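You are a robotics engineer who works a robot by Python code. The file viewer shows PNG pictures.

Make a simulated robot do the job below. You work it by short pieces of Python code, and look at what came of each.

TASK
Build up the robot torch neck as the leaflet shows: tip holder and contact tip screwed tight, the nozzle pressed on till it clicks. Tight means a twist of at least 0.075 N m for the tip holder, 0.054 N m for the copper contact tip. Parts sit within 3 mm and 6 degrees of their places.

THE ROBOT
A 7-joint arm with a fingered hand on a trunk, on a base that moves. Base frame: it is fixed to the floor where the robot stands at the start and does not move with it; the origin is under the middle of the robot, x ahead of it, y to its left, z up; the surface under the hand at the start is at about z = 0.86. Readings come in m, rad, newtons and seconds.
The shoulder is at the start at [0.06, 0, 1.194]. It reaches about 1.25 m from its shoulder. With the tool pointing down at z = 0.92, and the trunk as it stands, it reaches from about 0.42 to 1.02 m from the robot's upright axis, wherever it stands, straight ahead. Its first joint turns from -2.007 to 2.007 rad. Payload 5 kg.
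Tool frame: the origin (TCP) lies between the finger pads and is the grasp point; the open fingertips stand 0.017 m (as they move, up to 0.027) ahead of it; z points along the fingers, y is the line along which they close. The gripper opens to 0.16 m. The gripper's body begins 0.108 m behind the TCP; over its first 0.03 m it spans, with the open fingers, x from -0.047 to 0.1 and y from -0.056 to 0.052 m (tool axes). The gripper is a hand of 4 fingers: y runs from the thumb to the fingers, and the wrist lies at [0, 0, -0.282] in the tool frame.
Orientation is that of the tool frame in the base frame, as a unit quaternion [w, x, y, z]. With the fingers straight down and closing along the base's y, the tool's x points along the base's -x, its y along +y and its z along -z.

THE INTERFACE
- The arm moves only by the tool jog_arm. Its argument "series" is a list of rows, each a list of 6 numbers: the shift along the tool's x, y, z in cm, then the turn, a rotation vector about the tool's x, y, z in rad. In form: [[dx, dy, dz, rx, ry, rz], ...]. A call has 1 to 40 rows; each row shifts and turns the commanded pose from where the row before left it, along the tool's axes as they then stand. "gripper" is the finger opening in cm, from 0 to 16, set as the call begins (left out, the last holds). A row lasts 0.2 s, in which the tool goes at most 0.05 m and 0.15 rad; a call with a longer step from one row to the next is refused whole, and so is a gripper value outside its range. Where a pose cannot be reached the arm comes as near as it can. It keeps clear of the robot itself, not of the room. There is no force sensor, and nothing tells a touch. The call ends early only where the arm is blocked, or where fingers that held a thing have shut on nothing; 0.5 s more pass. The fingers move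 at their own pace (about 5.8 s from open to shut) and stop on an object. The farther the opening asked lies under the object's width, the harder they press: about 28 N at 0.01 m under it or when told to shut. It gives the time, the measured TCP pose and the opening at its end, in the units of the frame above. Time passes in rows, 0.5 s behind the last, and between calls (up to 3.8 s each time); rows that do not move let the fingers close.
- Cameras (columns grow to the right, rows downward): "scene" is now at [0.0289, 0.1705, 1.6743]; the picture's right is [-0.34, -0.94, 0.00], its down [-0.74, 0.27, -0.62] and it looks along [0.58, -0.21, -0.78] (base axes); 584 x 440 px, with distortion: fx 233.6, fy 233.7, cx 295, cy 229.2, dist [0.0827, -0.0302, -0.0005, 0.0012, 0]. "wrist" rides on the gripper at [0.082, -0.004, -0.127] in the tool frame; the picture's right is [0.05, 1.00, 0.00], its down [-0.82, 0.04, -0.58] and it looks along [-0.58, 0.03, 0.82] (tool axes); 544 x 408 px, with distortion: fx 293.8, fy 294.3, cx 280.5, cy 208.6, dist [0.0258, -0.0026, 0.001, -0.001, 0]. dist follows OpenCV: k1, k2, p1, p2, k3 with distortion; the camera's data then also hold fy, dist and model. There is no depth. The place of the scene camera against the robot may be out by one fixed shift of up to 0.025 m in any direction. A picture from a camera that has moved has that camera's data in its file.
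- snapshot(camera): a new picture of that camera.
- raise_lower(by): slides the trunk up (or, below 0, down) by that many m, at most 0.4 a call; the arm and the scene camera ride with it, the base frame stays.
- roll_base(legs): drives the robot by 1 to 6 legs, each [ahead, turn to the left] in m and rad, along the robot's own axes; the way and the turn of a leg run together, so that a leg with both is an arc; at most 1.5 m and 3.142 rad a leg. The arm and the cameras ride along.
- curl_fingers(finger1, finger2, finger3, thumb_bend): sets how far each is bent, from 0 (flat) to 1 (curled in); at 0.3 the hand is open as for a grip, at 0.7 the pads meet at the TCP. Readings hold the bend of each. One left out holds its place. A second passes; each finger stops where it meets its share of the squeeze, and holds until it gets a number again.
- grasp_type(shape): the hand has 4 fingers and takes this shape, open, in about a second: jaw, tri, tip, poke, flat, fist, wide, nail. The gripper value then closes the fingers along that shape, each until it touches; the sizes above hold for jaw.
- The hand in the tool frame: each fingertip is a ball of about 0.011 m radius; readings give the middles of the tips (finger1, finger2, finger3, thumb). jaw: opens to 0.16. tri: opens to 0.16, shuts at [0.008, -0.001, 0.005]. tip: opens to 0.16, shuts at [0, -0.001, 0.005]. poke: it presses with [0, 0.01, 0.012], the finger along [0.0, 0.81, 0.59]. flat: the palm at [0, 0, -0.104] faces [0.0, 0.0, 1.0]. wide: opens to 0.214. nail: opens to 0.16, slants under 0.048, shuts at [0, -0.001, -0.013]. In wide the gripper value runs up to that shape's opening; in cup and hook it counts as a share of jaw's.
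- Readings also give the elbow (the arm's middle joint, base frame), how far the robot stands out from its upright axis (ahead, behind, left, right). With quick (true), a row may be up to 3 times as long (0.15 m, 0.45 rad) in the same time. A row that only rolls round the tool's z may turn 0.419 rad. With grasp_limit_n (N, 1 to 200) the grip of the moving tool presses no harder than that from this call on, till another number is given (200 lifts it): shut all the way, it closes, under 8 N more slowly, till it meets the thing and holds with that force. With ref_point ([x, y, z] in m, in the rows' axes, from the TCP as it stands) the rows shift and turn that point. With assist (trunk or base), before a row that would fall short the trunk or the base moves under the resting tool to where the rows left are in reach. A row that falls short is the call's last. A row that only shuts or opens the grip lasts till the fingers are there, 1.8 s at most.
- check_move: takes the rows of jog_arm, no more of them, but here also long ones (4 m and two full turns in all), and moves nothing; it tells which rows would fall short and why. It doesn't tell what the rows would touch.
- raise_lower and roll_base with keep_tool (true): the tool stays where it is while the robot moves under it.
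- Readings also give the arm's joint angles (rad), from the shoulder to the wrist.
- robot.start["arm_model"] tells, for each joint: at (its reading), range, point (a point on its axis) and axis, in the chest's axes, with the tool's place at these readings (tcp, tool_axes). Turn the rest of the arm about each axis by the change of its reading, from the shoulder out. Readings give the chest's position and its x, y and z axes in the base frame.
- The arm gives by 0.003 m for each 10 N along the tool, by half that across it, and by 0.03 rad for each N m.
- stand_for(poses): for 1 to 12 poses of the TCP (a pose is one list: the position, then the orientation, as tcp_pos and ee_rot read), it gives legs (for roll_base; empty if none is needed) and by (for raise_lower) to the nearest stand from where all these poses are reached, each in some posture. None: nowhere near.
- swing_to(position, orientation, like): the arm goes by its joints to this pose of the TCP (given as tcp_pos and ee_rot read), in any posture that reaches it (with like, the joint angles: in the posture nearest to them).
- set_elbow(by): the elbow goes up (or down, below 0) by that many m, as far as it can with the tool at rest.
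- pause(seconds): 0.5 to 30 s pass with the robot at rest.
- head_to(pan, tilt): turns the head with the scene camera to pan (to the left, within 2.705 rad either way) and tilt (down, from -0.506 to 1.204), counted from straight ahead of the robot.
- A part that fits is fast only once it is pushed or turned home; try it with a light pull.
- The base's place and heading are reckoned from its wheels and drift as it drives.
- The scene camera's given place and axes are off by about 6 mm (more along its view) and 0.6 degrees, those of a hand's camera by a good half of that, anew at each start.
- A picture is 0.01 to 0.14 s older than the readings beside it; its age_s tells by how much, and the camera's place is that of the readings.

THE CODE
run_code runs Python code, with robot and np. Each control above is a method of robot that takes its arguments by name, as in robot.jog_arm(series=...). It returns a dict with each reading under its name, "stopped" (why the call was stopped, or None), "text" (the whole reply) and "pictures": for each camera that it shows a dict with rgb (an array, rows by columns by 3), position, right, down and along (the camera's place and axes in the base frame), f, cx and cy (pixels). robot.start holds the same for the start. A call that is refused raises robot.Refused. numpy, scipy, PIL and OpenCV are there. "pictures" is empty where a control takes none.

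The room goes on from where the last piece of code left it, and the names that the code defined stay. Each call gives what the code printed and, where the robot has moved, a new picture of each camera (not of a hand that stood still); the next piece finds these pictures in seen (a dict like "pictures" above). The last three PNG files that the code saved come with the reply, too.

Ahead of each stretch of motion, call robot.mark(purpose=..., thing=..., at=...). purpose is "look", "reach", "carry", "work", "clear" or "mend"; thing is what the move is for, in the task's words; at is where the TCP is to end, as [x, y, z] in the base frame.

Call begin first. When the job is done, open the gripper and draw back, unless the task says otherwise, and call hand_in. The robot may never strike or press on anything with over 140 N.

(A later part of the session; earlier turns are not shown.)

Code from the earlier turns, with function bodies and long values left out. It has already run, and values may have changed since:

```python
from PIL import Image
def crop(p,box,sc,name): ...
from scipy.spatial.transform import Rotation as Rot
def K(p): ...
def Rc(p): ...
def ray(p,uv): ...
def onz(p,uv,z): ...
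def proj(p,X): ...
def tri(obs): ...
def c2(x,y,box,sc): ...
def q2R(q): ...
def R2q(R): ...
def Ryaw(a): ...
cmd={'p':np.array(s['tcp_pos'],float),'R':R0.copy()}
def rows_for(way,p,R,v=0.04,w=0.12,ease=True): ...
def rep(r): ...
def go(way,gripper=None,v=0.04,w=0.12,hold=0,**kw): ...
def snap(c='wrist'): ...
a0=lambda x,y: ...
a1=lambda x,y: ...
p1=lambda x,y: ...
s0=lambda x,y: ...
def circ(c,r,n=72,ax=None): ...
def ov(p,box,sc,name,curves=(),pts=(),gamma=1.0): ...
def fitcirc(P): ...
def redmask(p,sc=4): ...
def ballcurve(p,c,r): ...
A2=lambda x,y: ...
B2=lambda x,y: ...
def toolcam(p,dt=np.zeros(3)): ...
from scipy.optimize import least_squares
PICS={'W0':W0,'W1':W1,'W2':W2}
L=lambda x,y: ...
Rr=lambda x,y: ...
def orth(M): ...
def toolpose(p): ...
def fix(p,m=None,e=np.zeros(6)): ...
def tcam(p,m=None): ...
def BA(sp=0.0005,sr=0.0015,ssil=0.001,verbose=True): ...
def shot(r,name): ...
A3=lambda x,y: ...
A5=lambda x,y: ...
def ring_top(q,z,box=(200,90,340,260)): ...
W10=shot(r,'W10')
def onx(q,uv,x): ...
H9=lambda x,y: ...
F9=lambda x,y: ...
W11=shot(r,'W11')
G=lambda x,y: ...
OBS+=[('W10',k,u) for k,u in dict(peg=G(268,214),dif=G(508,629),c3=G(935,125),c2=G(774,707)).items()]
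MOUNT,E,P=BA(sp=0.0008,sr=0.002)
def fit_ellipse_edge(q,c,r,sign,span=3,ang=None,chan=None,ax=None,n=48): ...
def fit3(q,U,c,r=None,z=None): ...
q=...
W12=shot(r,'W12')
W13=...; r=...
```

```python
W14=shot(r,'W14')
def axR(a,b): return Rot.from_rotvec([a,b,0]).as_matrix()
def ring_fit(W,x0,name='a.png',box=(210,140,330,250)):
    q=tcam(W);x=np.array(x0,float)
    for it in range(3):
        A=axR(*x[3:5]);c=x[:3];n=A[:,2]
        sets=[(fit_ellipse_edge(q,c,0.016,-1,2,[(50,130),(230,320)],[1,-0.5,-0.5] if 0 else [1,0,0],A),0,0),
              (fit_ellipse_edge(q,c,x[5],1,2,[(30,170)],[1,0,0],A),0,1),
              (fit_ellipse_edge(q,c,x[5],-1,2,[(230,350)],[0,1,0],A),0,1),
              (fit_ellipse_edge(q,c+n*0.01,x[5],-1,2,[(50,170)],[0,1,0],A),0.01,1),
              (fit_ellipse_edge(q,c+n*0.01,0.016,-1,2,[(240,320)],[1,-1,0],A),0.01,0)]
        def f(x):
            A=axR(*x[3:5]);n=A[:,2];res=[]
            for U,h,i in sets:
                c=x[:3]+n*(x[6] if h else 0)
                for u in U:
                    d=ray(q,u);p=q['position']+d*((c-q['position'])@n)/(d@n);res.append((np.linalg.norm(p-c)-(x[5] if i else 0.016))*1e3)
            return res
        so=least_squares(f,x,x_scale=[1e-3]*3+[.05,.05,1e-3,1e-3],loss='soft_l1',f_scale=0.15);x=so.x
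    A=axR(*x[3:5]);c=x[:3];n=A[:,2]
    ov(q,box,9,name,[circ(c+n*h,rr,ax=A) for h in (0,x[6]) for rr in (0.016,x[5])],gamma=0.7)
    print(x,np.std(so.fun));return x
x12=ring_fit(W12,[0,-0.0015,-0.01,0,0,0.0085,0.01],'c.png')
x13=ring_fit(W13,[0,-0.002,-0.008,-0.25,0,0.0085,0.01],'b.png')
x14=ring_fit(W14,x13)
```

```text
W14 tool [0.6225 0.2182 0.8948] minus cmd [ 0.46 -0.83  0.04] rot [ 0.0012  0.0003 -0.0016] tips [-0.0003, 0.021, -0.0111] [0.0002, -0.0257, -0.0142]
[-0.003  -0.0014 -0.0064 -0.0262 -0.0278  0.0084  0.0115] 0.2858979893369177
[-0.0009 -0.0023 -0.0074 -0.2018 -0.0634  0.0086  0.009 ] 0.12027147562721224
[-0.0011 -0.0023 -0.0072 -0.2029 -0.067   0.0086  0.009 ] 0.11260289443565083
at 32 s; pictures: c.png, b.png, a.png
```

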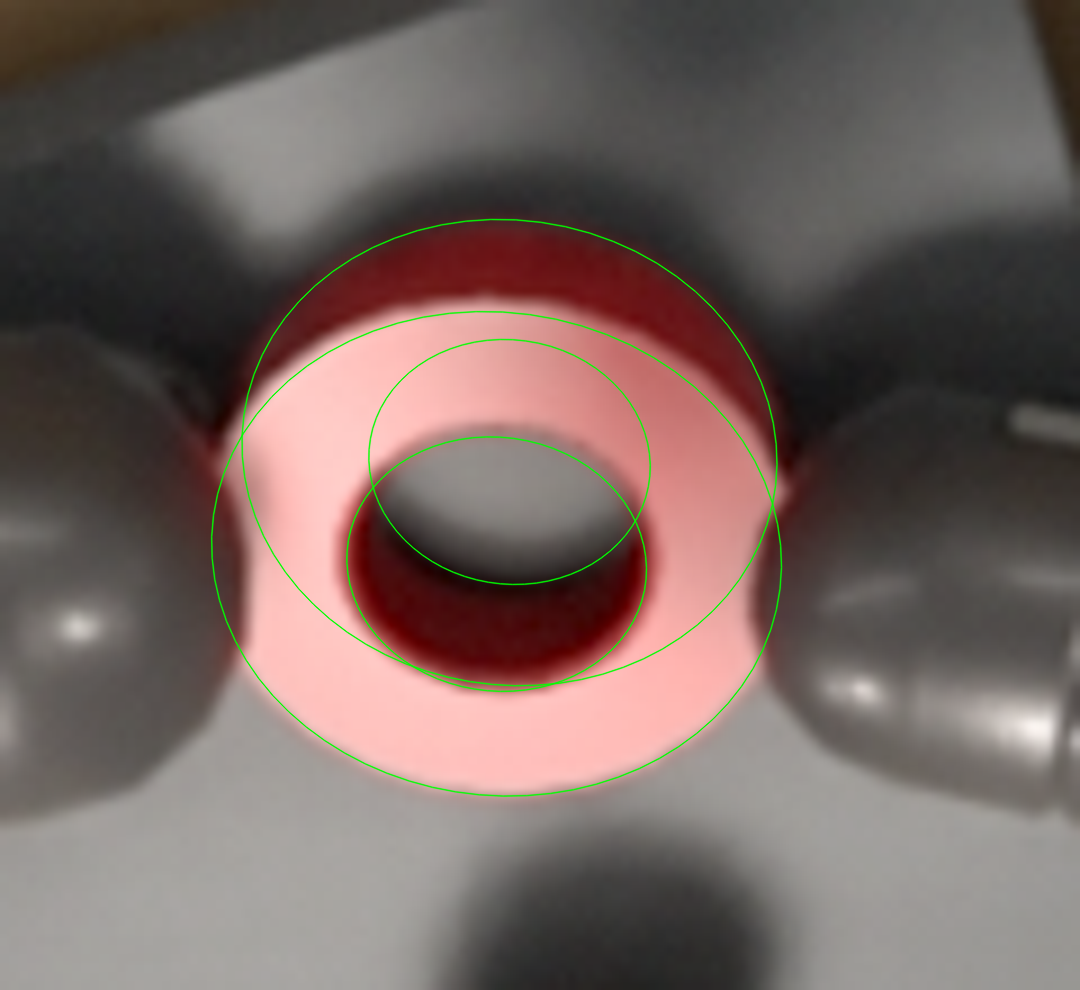

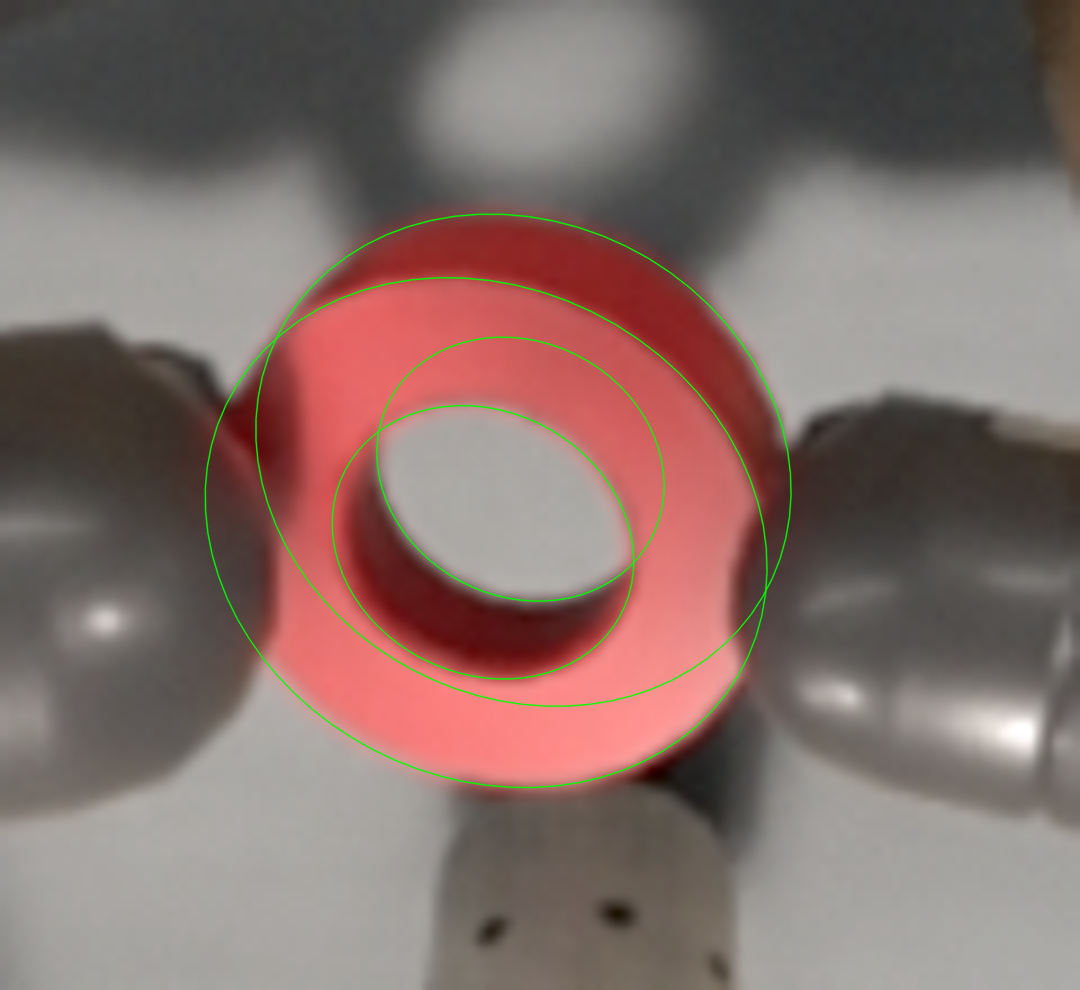

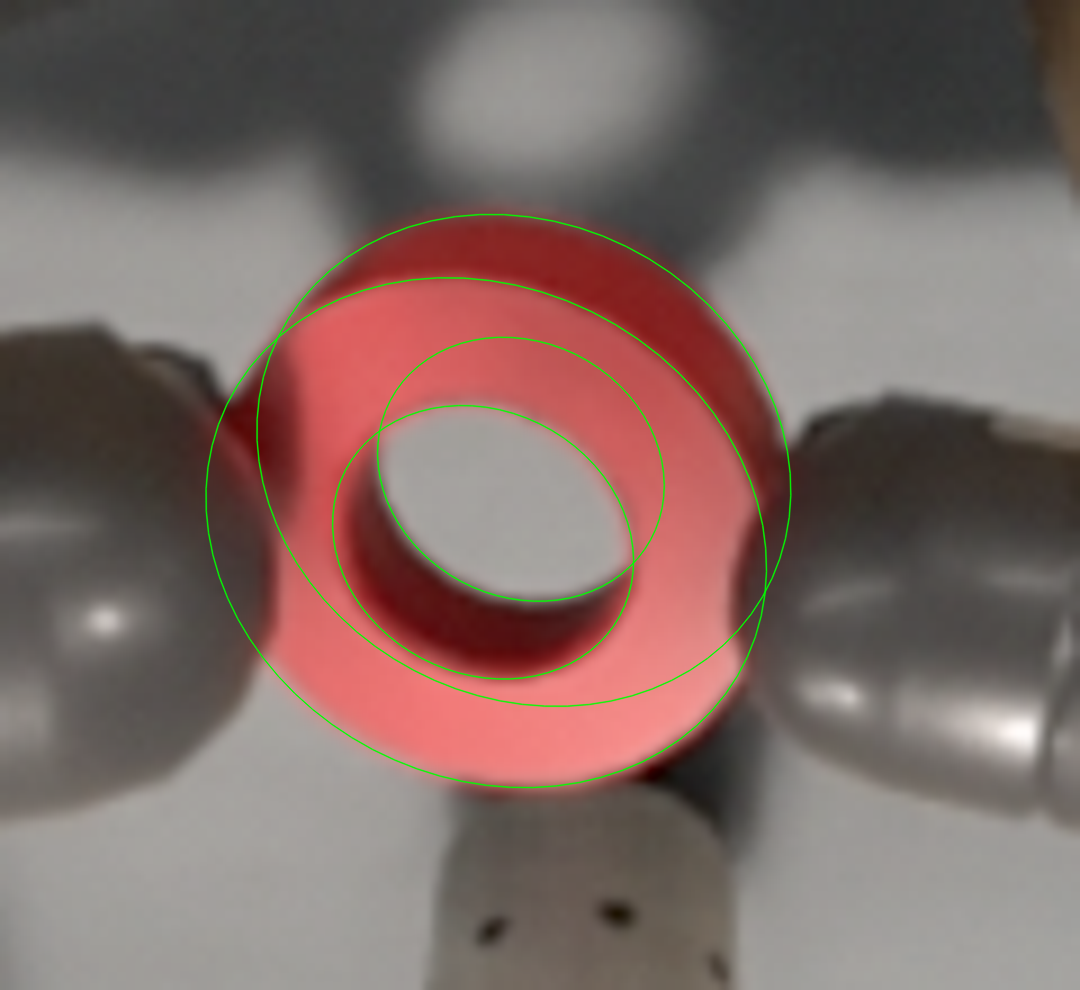

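```python
x12=ring_fit(W12,[0.0003,-0.0015,-0.0095,0,0,0.0085,0.01],'c.png')
def pose_for(cT,nT,target,yaw):
    """tool pose that puts the tool-frame point cT at target with tool-frame axis nT pointing down"""
    nT=np.array(nT)/np.linalg.norm(nT);ax=np.cross(nT,[0,0,1]);s_=np.linalg.norm(ax)
    Rk=Rot.from_rotvec(ax/s_*np.arcsin(s_)).as_matrix() if s_>1e-9 else np.eye(3)
    R=Ryaw(yaw)@Rk;return np.array(target)-R@cT,R
N=P['core'][:2].copy()
nT=axR(-0.2,-0.04)[:,2];cT=x13[:3]+nT*0.0095
pp,RR=pose_for(cT,nT,[*N,0.996],-0.2)
robot.mark(purpose='carry',thing='red insulating ring',at=[float(v) for v in pp])
r=go([([0.622,0.217,0.925],None,0.012),([0.623,0.19,0.975],Ryaw(-0.48),0.02),([0.640,-0.03,1.012],RR,0.028),(pp+[0,0.005,0.010],RR,0.015),(pp,RR,0.008)])
W15=shot(r,'W15');x15=ring_fit(W15,x13)
q=fix(W15)
neck=lambda:[circ([*N,P['collar'][2]],0.016),circ([*N,P['collar'][2]],0.0075),circ([*N,P['core'][2]],0.0075),circ([*N,P['stud'][2]],0.0035),circ([*N,P['collar'][2]-0.018],0.016)]
ov(q,(200,100,340,250),7,'b.png',neck(),gamma=0.8);
```

```text
[-0.0034 -0.0019 -0.0044 -0.1413 -0.1209  0.0092  0.0104] 0.4720210871187789
# 17 t 35.6 stop None tcp [ 0.6406 -0.0602  0.9983] err mm [-0.8  0.2  0.5] rot err [-0.0011  0.0023 -0.0015] w 0.0231 q [0.211, 0.525, 0.248, 1.958, -0.438, 0.805, -1.033]
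W15 tool [ 0.6416 -0.0613  0.9976] minus cmd [ 0.22 -0.94 -0.25] rot [-0.0009 -0.0001 -0.0003] tips [-0.0003, 0.021, -0.0111] [0.0002, -0.0257, -0.0142]
[-0.0006 -0.0022 -0.008  -0.1998 -0.0651  0.0084  0.0088] 0.19055019363656212
at 36 s; pictures: scene, wrist, c.png, a.png, b.png
```

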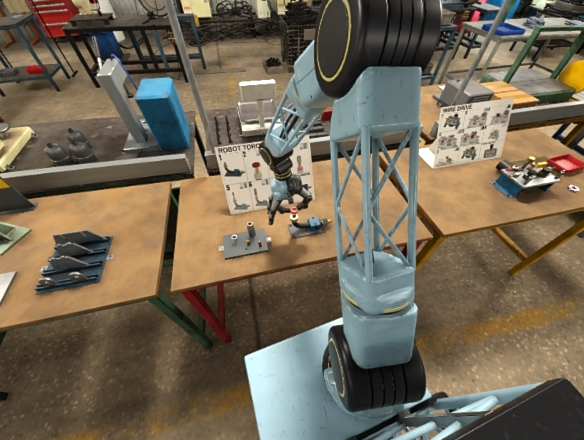

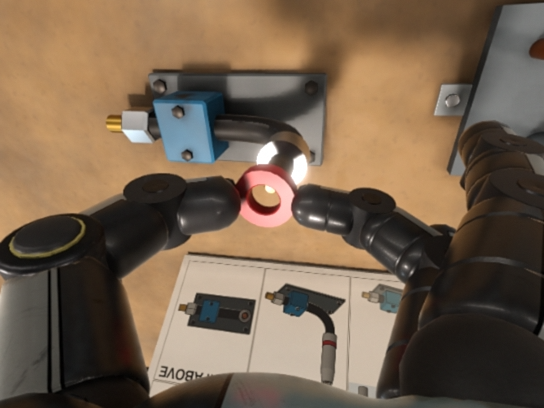

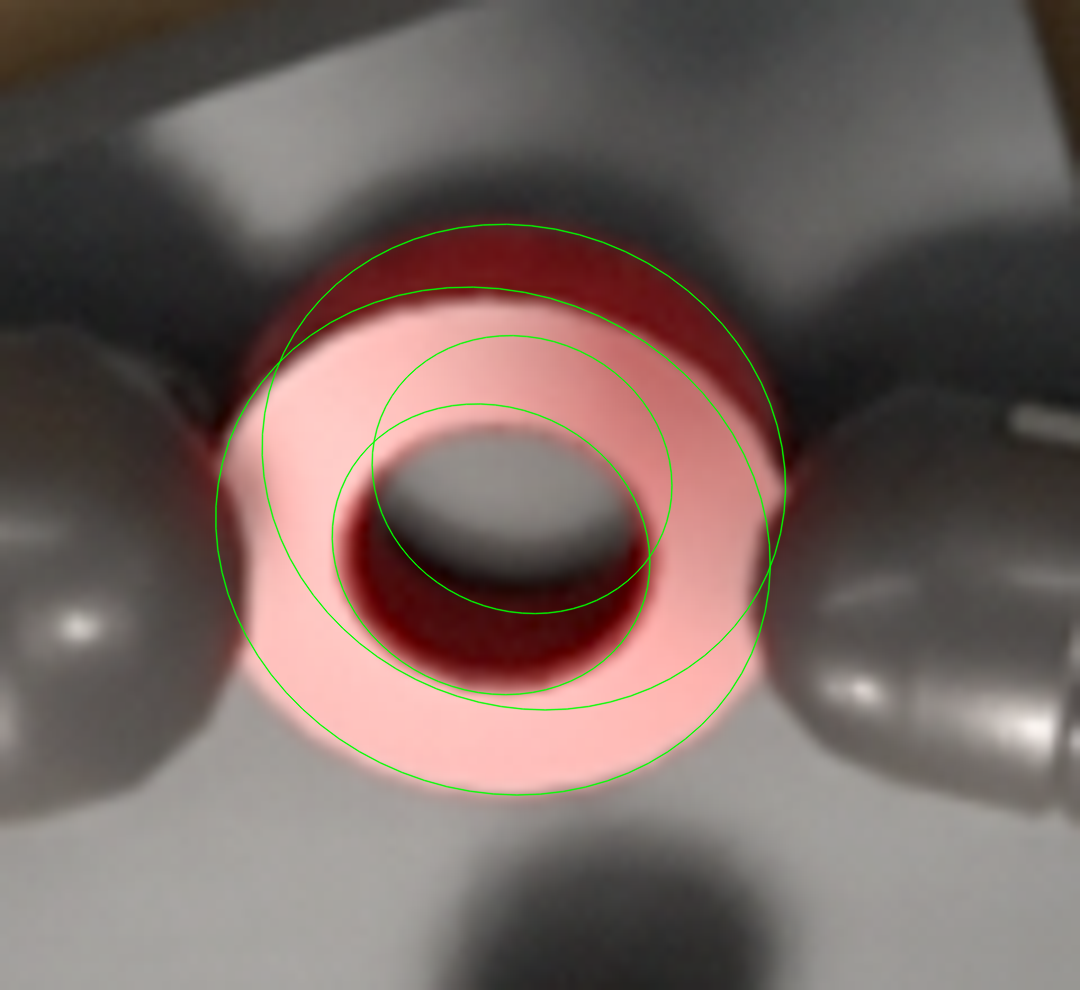

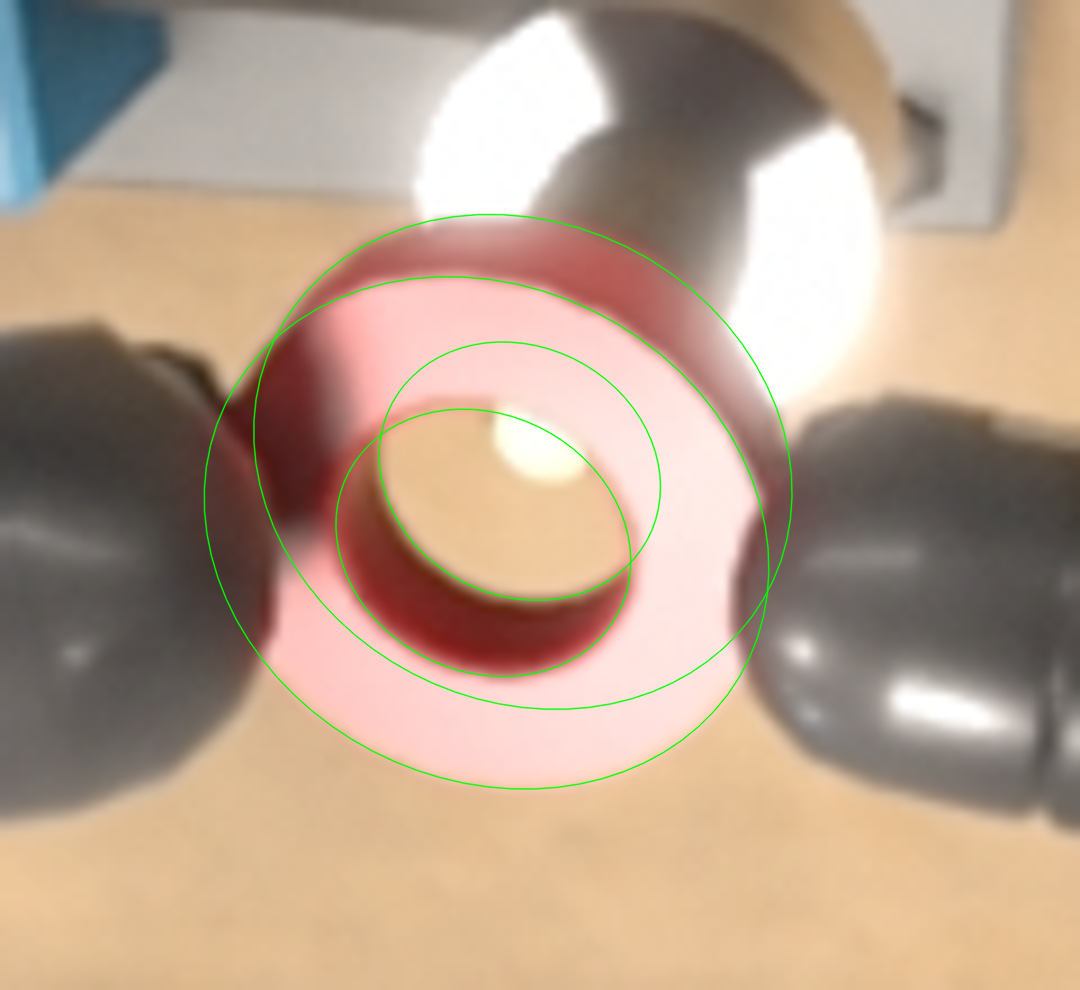

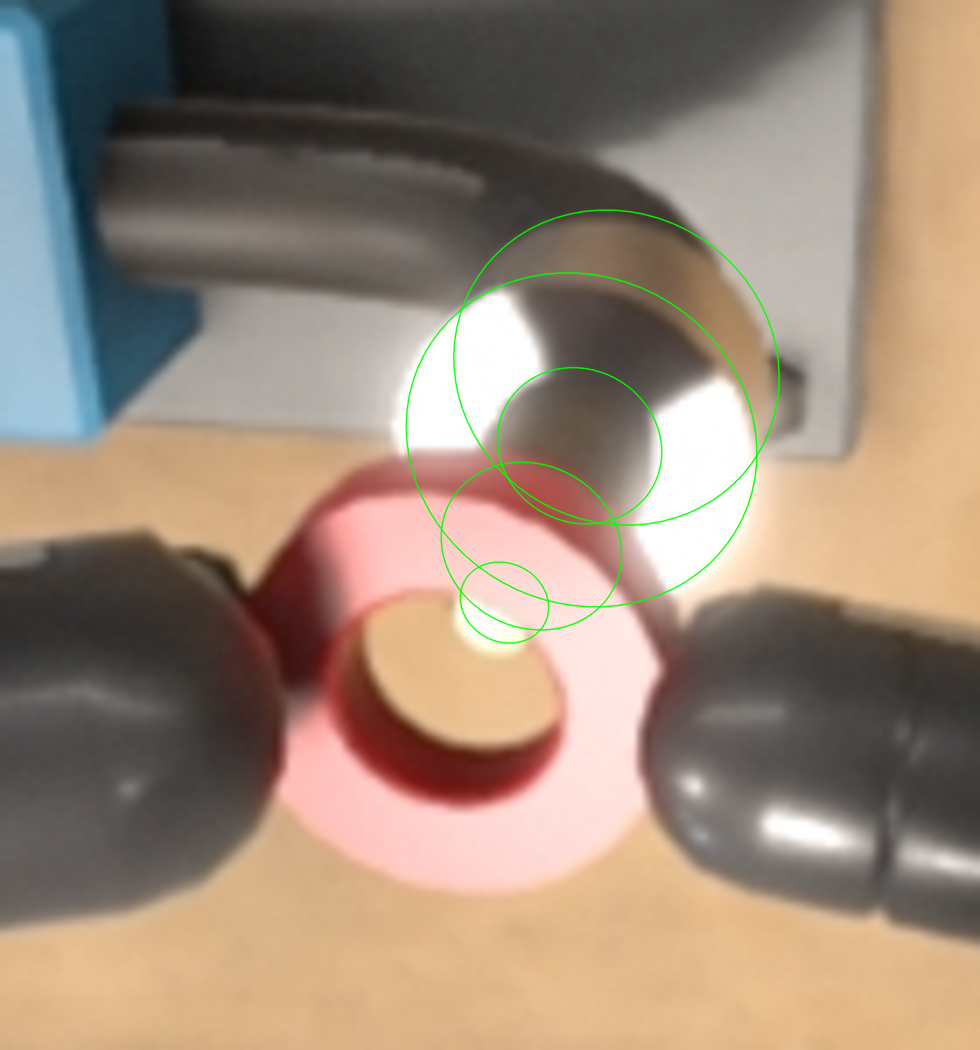

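```python
J=lambda x,y:c2(x,y,(200,100),7)
def blob(W,uv,rad=7,dark=True):
    g=W['rgb'].astype(float).mean(2);u=np.array(uv,float)
    for _ in range(4):
        yy,xx=np.mgrid[:g.shape[0],:g.shape[1]];d=np.hypot(xx-u[0],yy-u[1]);m=d<rad
        bg=np.median(g[(d>=rad)&(d<rad+1.5)]);w=np.clip((bg-g) if dark else (g-bg),0,None)*m;w=np.clip(w,0,0.4*w.max());w[w<0.5*w.max()]=0
        u=np.array([(w*xx).sum(),(w*yy).sum()])/w.sum()
    return u
PICS['W15']=W15
o=dict(stud=J(495,616),collar=J(575,451),sB=blob(W15,(311,88),9),sC=blob(W15,(186,156),8))
print(o,{k:proj(q,P[k]) for k in o})
OBS+=[('W15',k,tuple(u)) for k,u in o.items()]
MOUNT_old=MOUNT
MOUNT,E,P=BA(sp=0.0008,sr=0.002,verbose=False);N=P['core'][:2].copy();print(MOUNT,E['W15'],P['stud'],P['core'],P['collar'])
x13=ring_fit(W13,x13);q=fix(W15,MOUNT,E['W15'])
nT=axR(*x13[3:5])[:,2];cT=x13[:3]+nT*0.0092
cw=q['t']+q['R']@cT;print('ring bottom',cw,'axis',q['R']@nT,'err',cw[:2]-N)
d=np.r_[N-cw[:2],P['core'][2]+0.002-cw[2]];print(d)
assert np.abs(d[:2]).max()<0.0025
r=go([(cmd['p']+[d[0],d[1],-0.004],None,0.005),(cmd['p']+d,None,0.005)])
W16=shot(r,'W16');q=fix(W16)
qq=tcam(W16);A=axR(*x13[3:5])
ov(qq,(210,120,330,250),9,'a.png',[circ(cT+nT*0.002,0.0075,ax=A),circ(cT-nT*0.0078,0.0035,ax=A),circ(cT+nT*0.0228,0.016,ax=A),circ(x13[:3],0.016,ax=A)],gamma=1);
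```

```text
{'stud': (270.2142857142857, 187.5), 'collar': (281.6428571428571, 163.92857142857144), 'sB': array([311.77  ,  87.9319]), 'sC': array([186.9427, 154.3396])} {'stud': array([271.5532, 185.5488]), 'collar': array([282.2878, 163.2549]), 'sB': array([311.9051,  86.6619]), 'sC': array([187.8661, 153.7314])}
[-0.0022  0.0065 -0.0028 -0.0016  0.0031  0.0019] [-0.0003  0.0001 -0.0006 -0.0006  0.0002  0.001 ] [ 0.6426 -0.0617  0.9903] [ 0.6426 -0.0617  0.9803] [ 0.6426 -0.0616  0.9592]
[-0.001  -0.0023 -0.0074 -0.2021 -0.0654  0.0086  0.009 ] 0.11339402929890448
ring bottom [ 0.6426 -0.0622  0.9954] axis [ 0.0251 -0.0044 -0.9997] err [-0.     -0.0005]
[ 0.      0.0005 -0.0131]
# 18 t 36.5 stop None tcp [ 0.6429 -0.0594  0.9855] err mm [1.5 0.5 0.8] rot err [-0.0013  0.0003 -0.0013] w 0.0231 q [0.204, 0.545, 0.239, 1.962, -0.449, 0.782, -1.021]
W16 tool [ 0.6418 -0.0608  0.9846] minus cmd [ 0.41 -0.85 -0.04] rot [-0.0022 -0.0019 -0.0014] tips [-0.0003, 0.021, -0.0111] [0.0002, -0.0257, -0.0142]
at 37 s; pictures: scene, wrist, a.png
```

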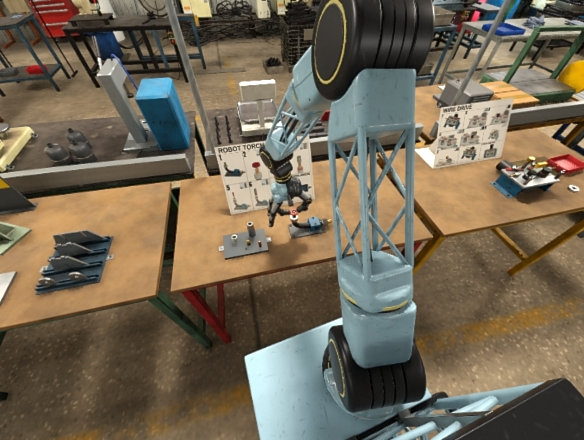

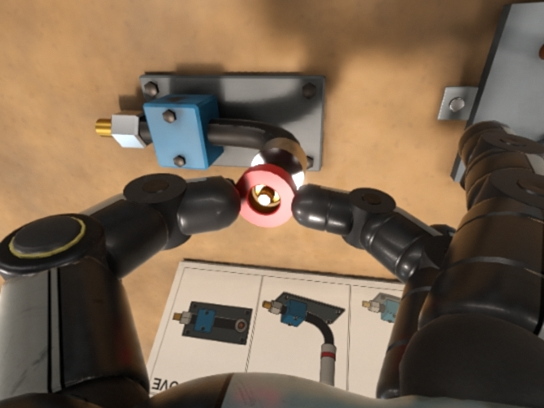

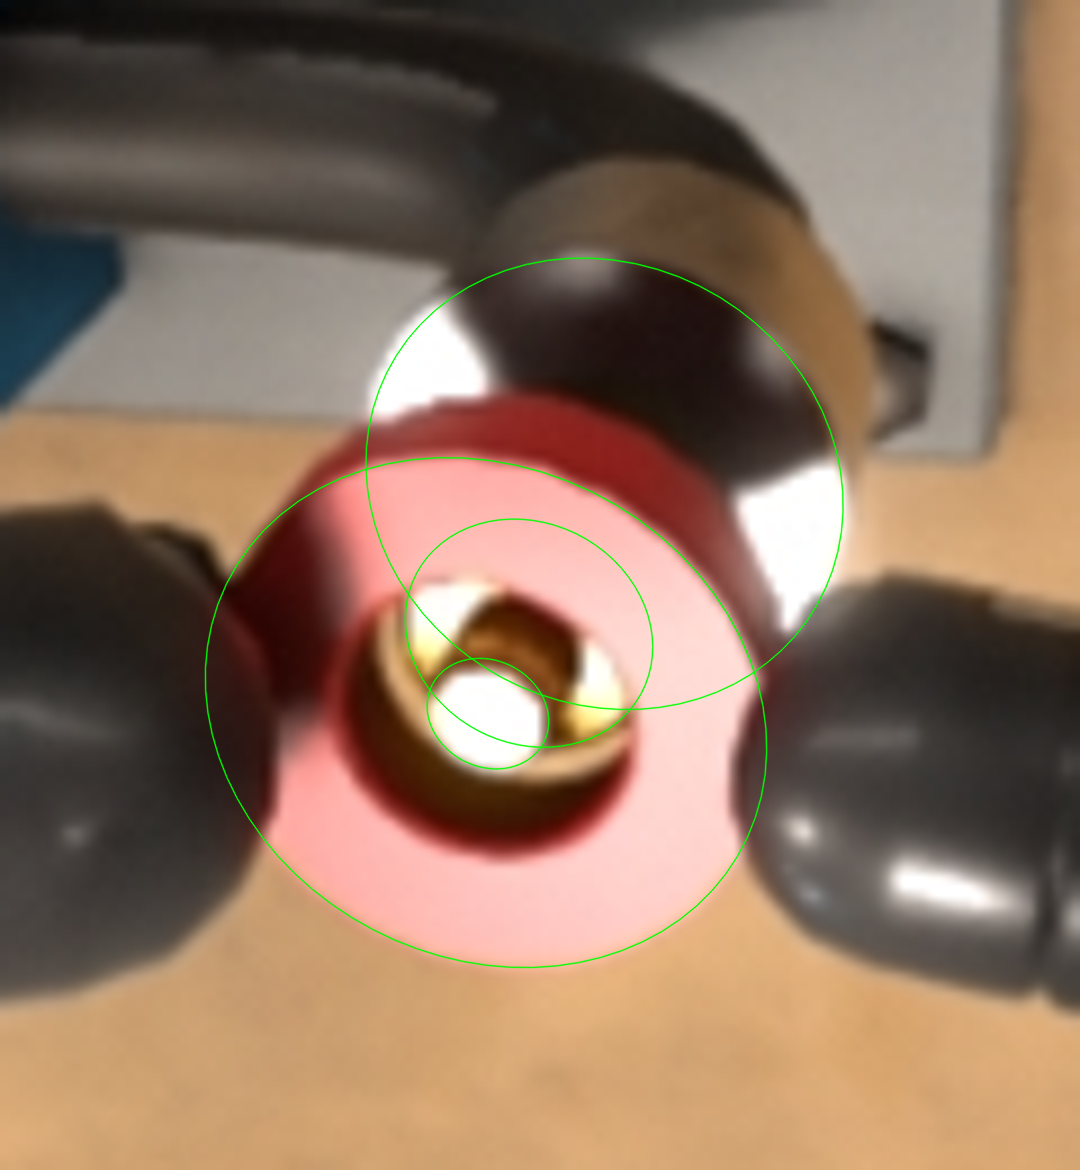

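```python
tgt=cmd['p']+[0,0,-0.021]
robot.mark(purpose='carry',thing='red insulating ring',at=[float(v) for v in tgt])
r=go([(tgt,None,0.004)])
W17=shot(r,'W17');ov(W17,(190,120,350,260),7,'a.png');
```

```text
# 19 t 38.0 stop None tcp [ 0.6416 -0.0601  0.9638] err mm [ 0.2 -0.2  0.1] rot err [-0.0013  0.0003 -0.0013] w 0.0224 q [0.194, 0.574, 0.227, 1.969, -0.466, 0.747, -1.002]
W17 tool [ 0.6412 -0.0612  0.9629] minus cmd [-0.15 -1.25 -0.8 ] rot [-0.0005 -0.0019 -0.0003] tips [-0.0006, 0.022, -0.0123] [0.0002, -0.0257, -0.0142]
at 38 s; pictures: scene, wrist, a.png
```

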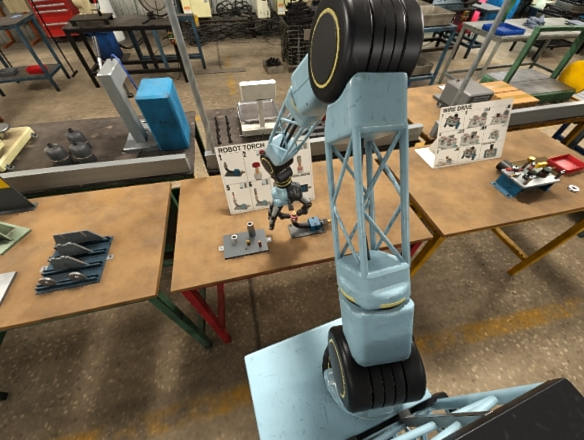

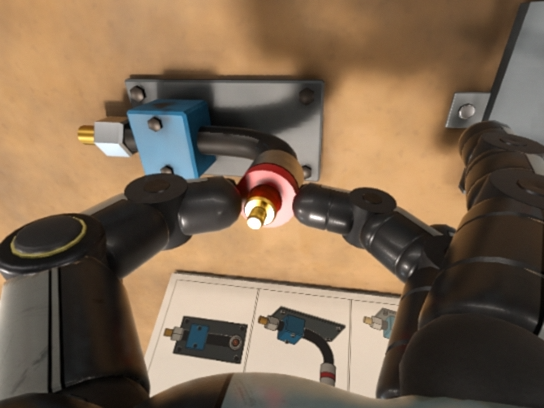

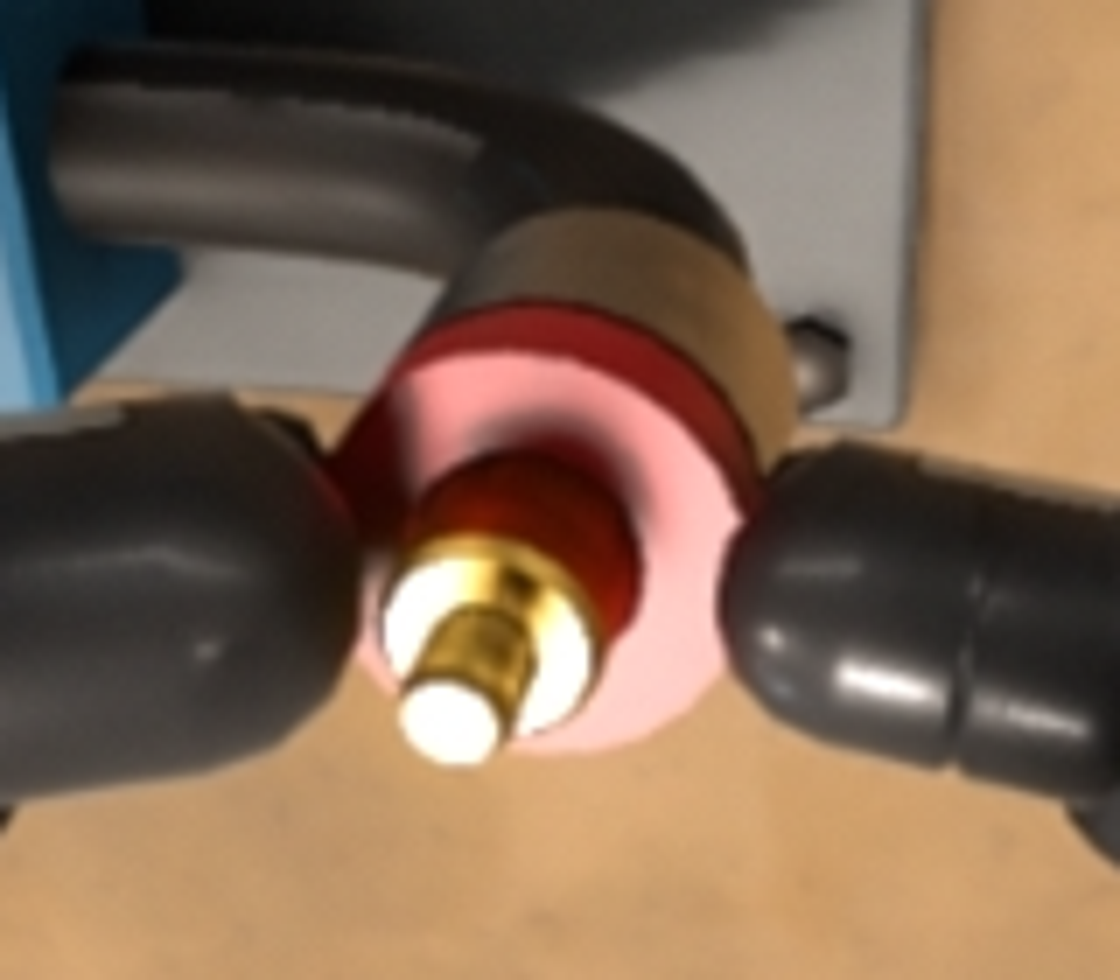

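```python
robot.mark(purpose='clear',thing='red insulating ring',at=[0.642,-0.06,1.02])
r=go([],gripper=4.2,hold=1)
r=go([(cmd['p']+[0,0,0.012],None,0.012),([0.642,-0.058,1.02],Ryaw(0.0),0.016)])
r=robot.grasp_type(shape='tip');rep(r)
W18=shot(r,'W18');q=fix(W18)
ov(q,(215,110,325,210),10,'a.png',[circ([*N,P['collar'][2]],0.016),circ([*N,P['collar'][2]+0.0095],0.016),circ([*N,P['core'][2]],0.0075),circ([*N,P['stud'][2]],0.0035)]);
ov(q,(80,30,340,210),5,'b.png');
```

```text
# 20 t 39.8 stop None tcp [ 0.6413 -0.0597  0.9638] err mm [-0.1  0.2  0.1] rot err [-0.0013  0.0003 -0.0013] w 0.0413 q [0.194, 0.574, 0.227, 1.969, -0.466, 0.747, -1.002]
# 21 t 41.1 stop None tcp [ 0.6423 -0.0571  1.0203] err mm [0.3 0.9 0.3] rot err [0.    0.002 0.002] w 0.0414 q [0.442, 0.478, 0.422, 1.995, -0.288, 0.728, -1.419]
t 42.0 stop None tcp [ 0.6422 -0.0582  1.0207] err mm [ 0.2 -0.2  0.7] rot err [ 0.002 -0.    -0.002] w 0.1594 q [0.443, 0.478, 0.422, 1.993, -0.286, 0.724, -1.419]
W18 tool [ 0.6428 -0.0591  1.0194] minus cmd [ 0.76 -1.07 -0.63] rot [ 0.0008 -0.002  -0.0009] tips [0.0, 0.0896, 0.006] [0.0, -0.0911, 0.0048]
at 42 s; pictures: scene, wrist, a.png, b.png
```

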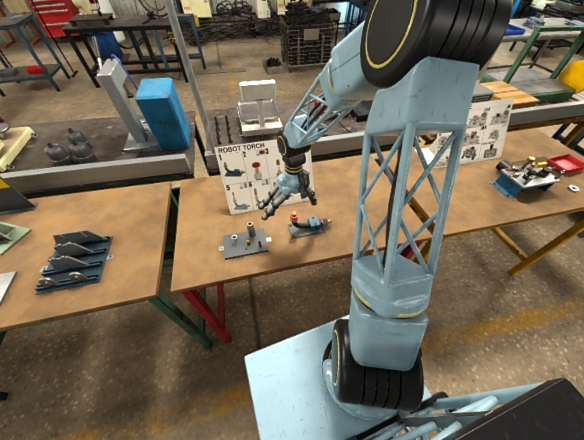

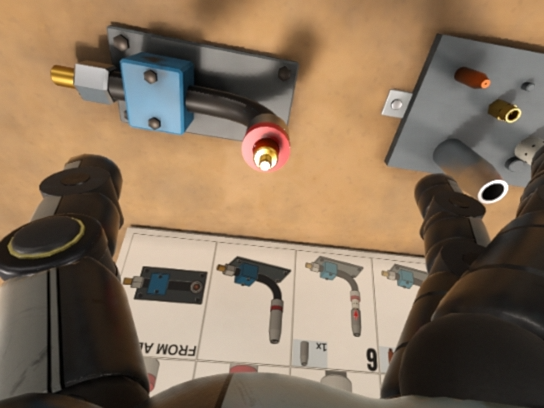

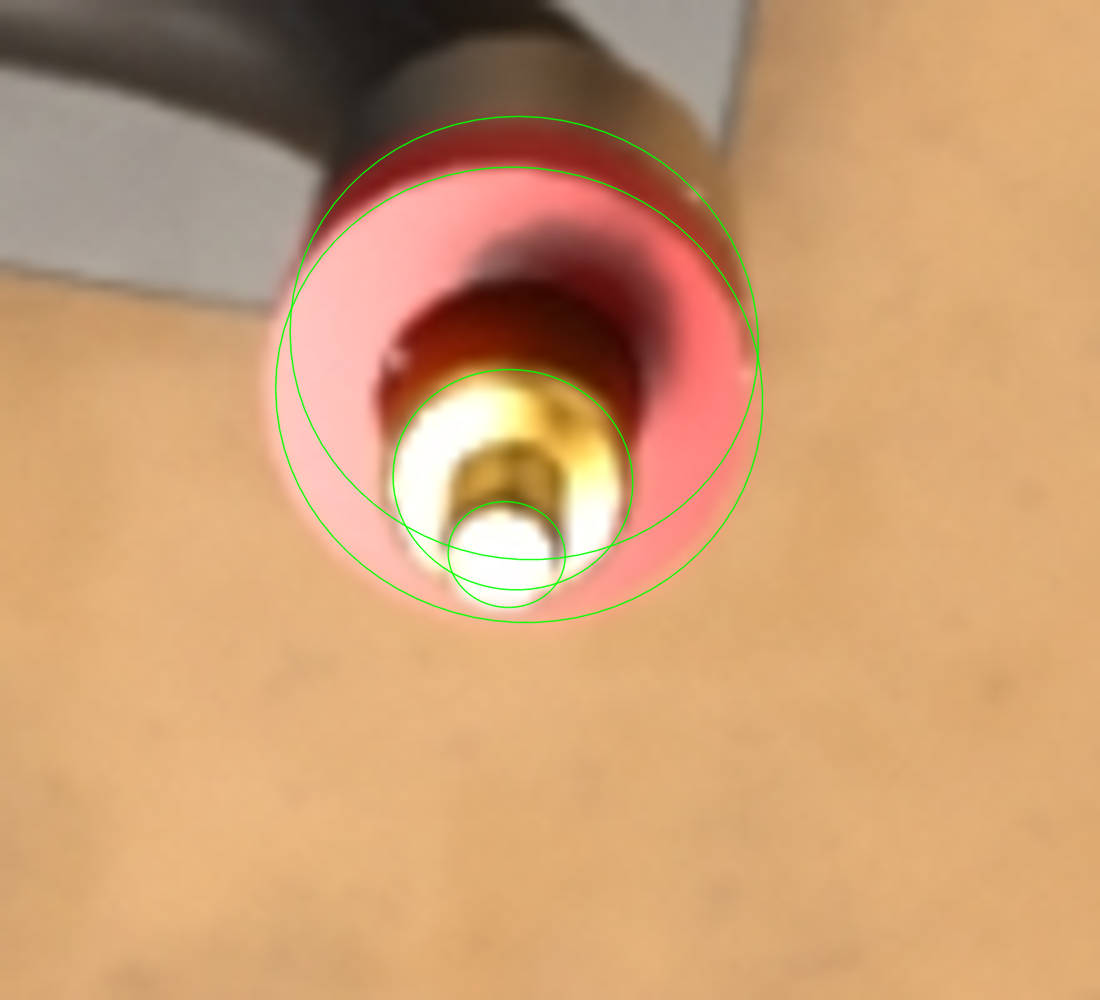

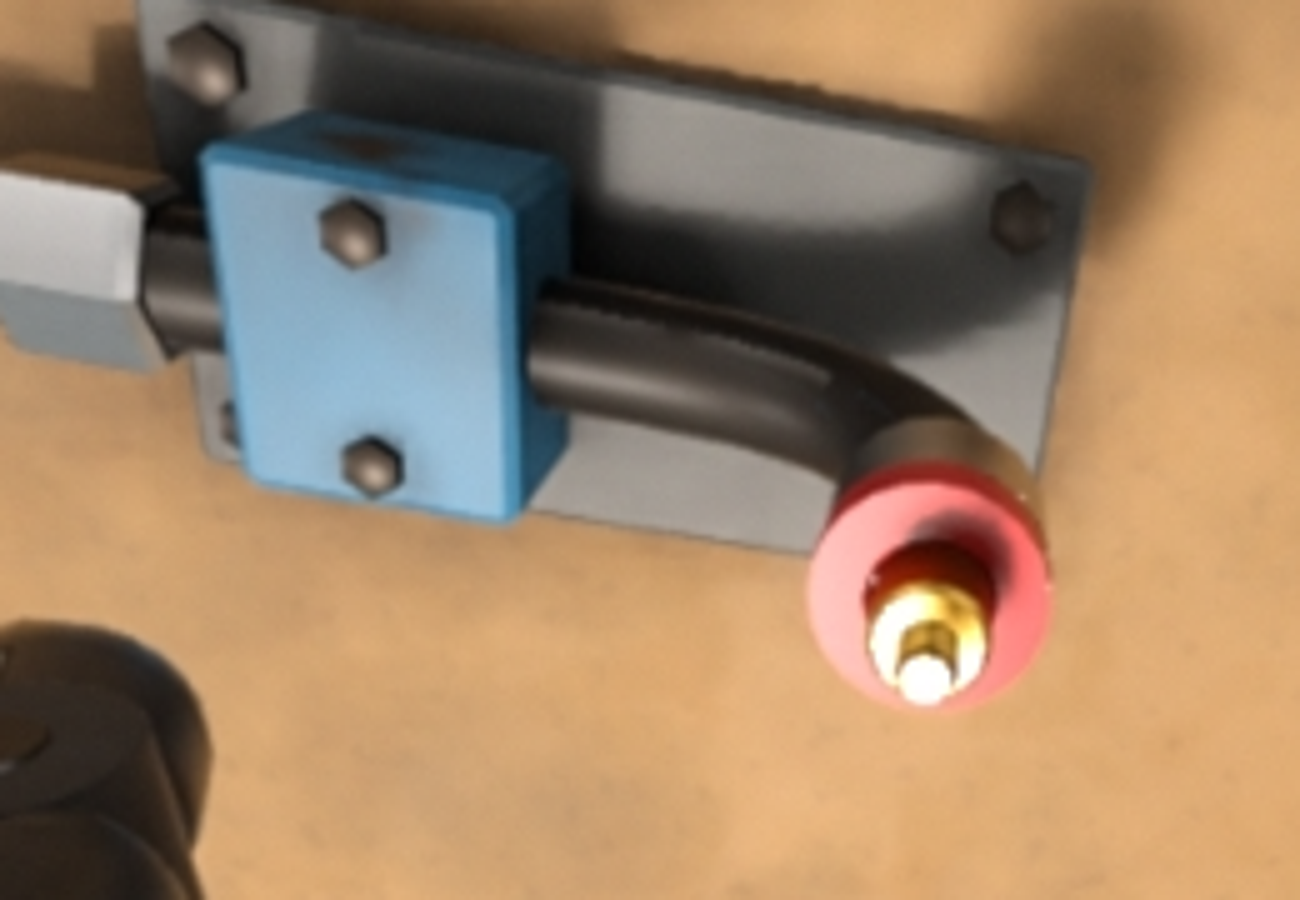

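```python
ov(W18,(375,25,544,215),6,'a.png',gamma=0.9)
Image.fromarray(W18['rgb']).crop((120,230,400,390)).rotate(180).resize((1400,800),Image.LANCZOS).save('b.png')
```

```text
at 42 s; pictures: a.png, b.png
```

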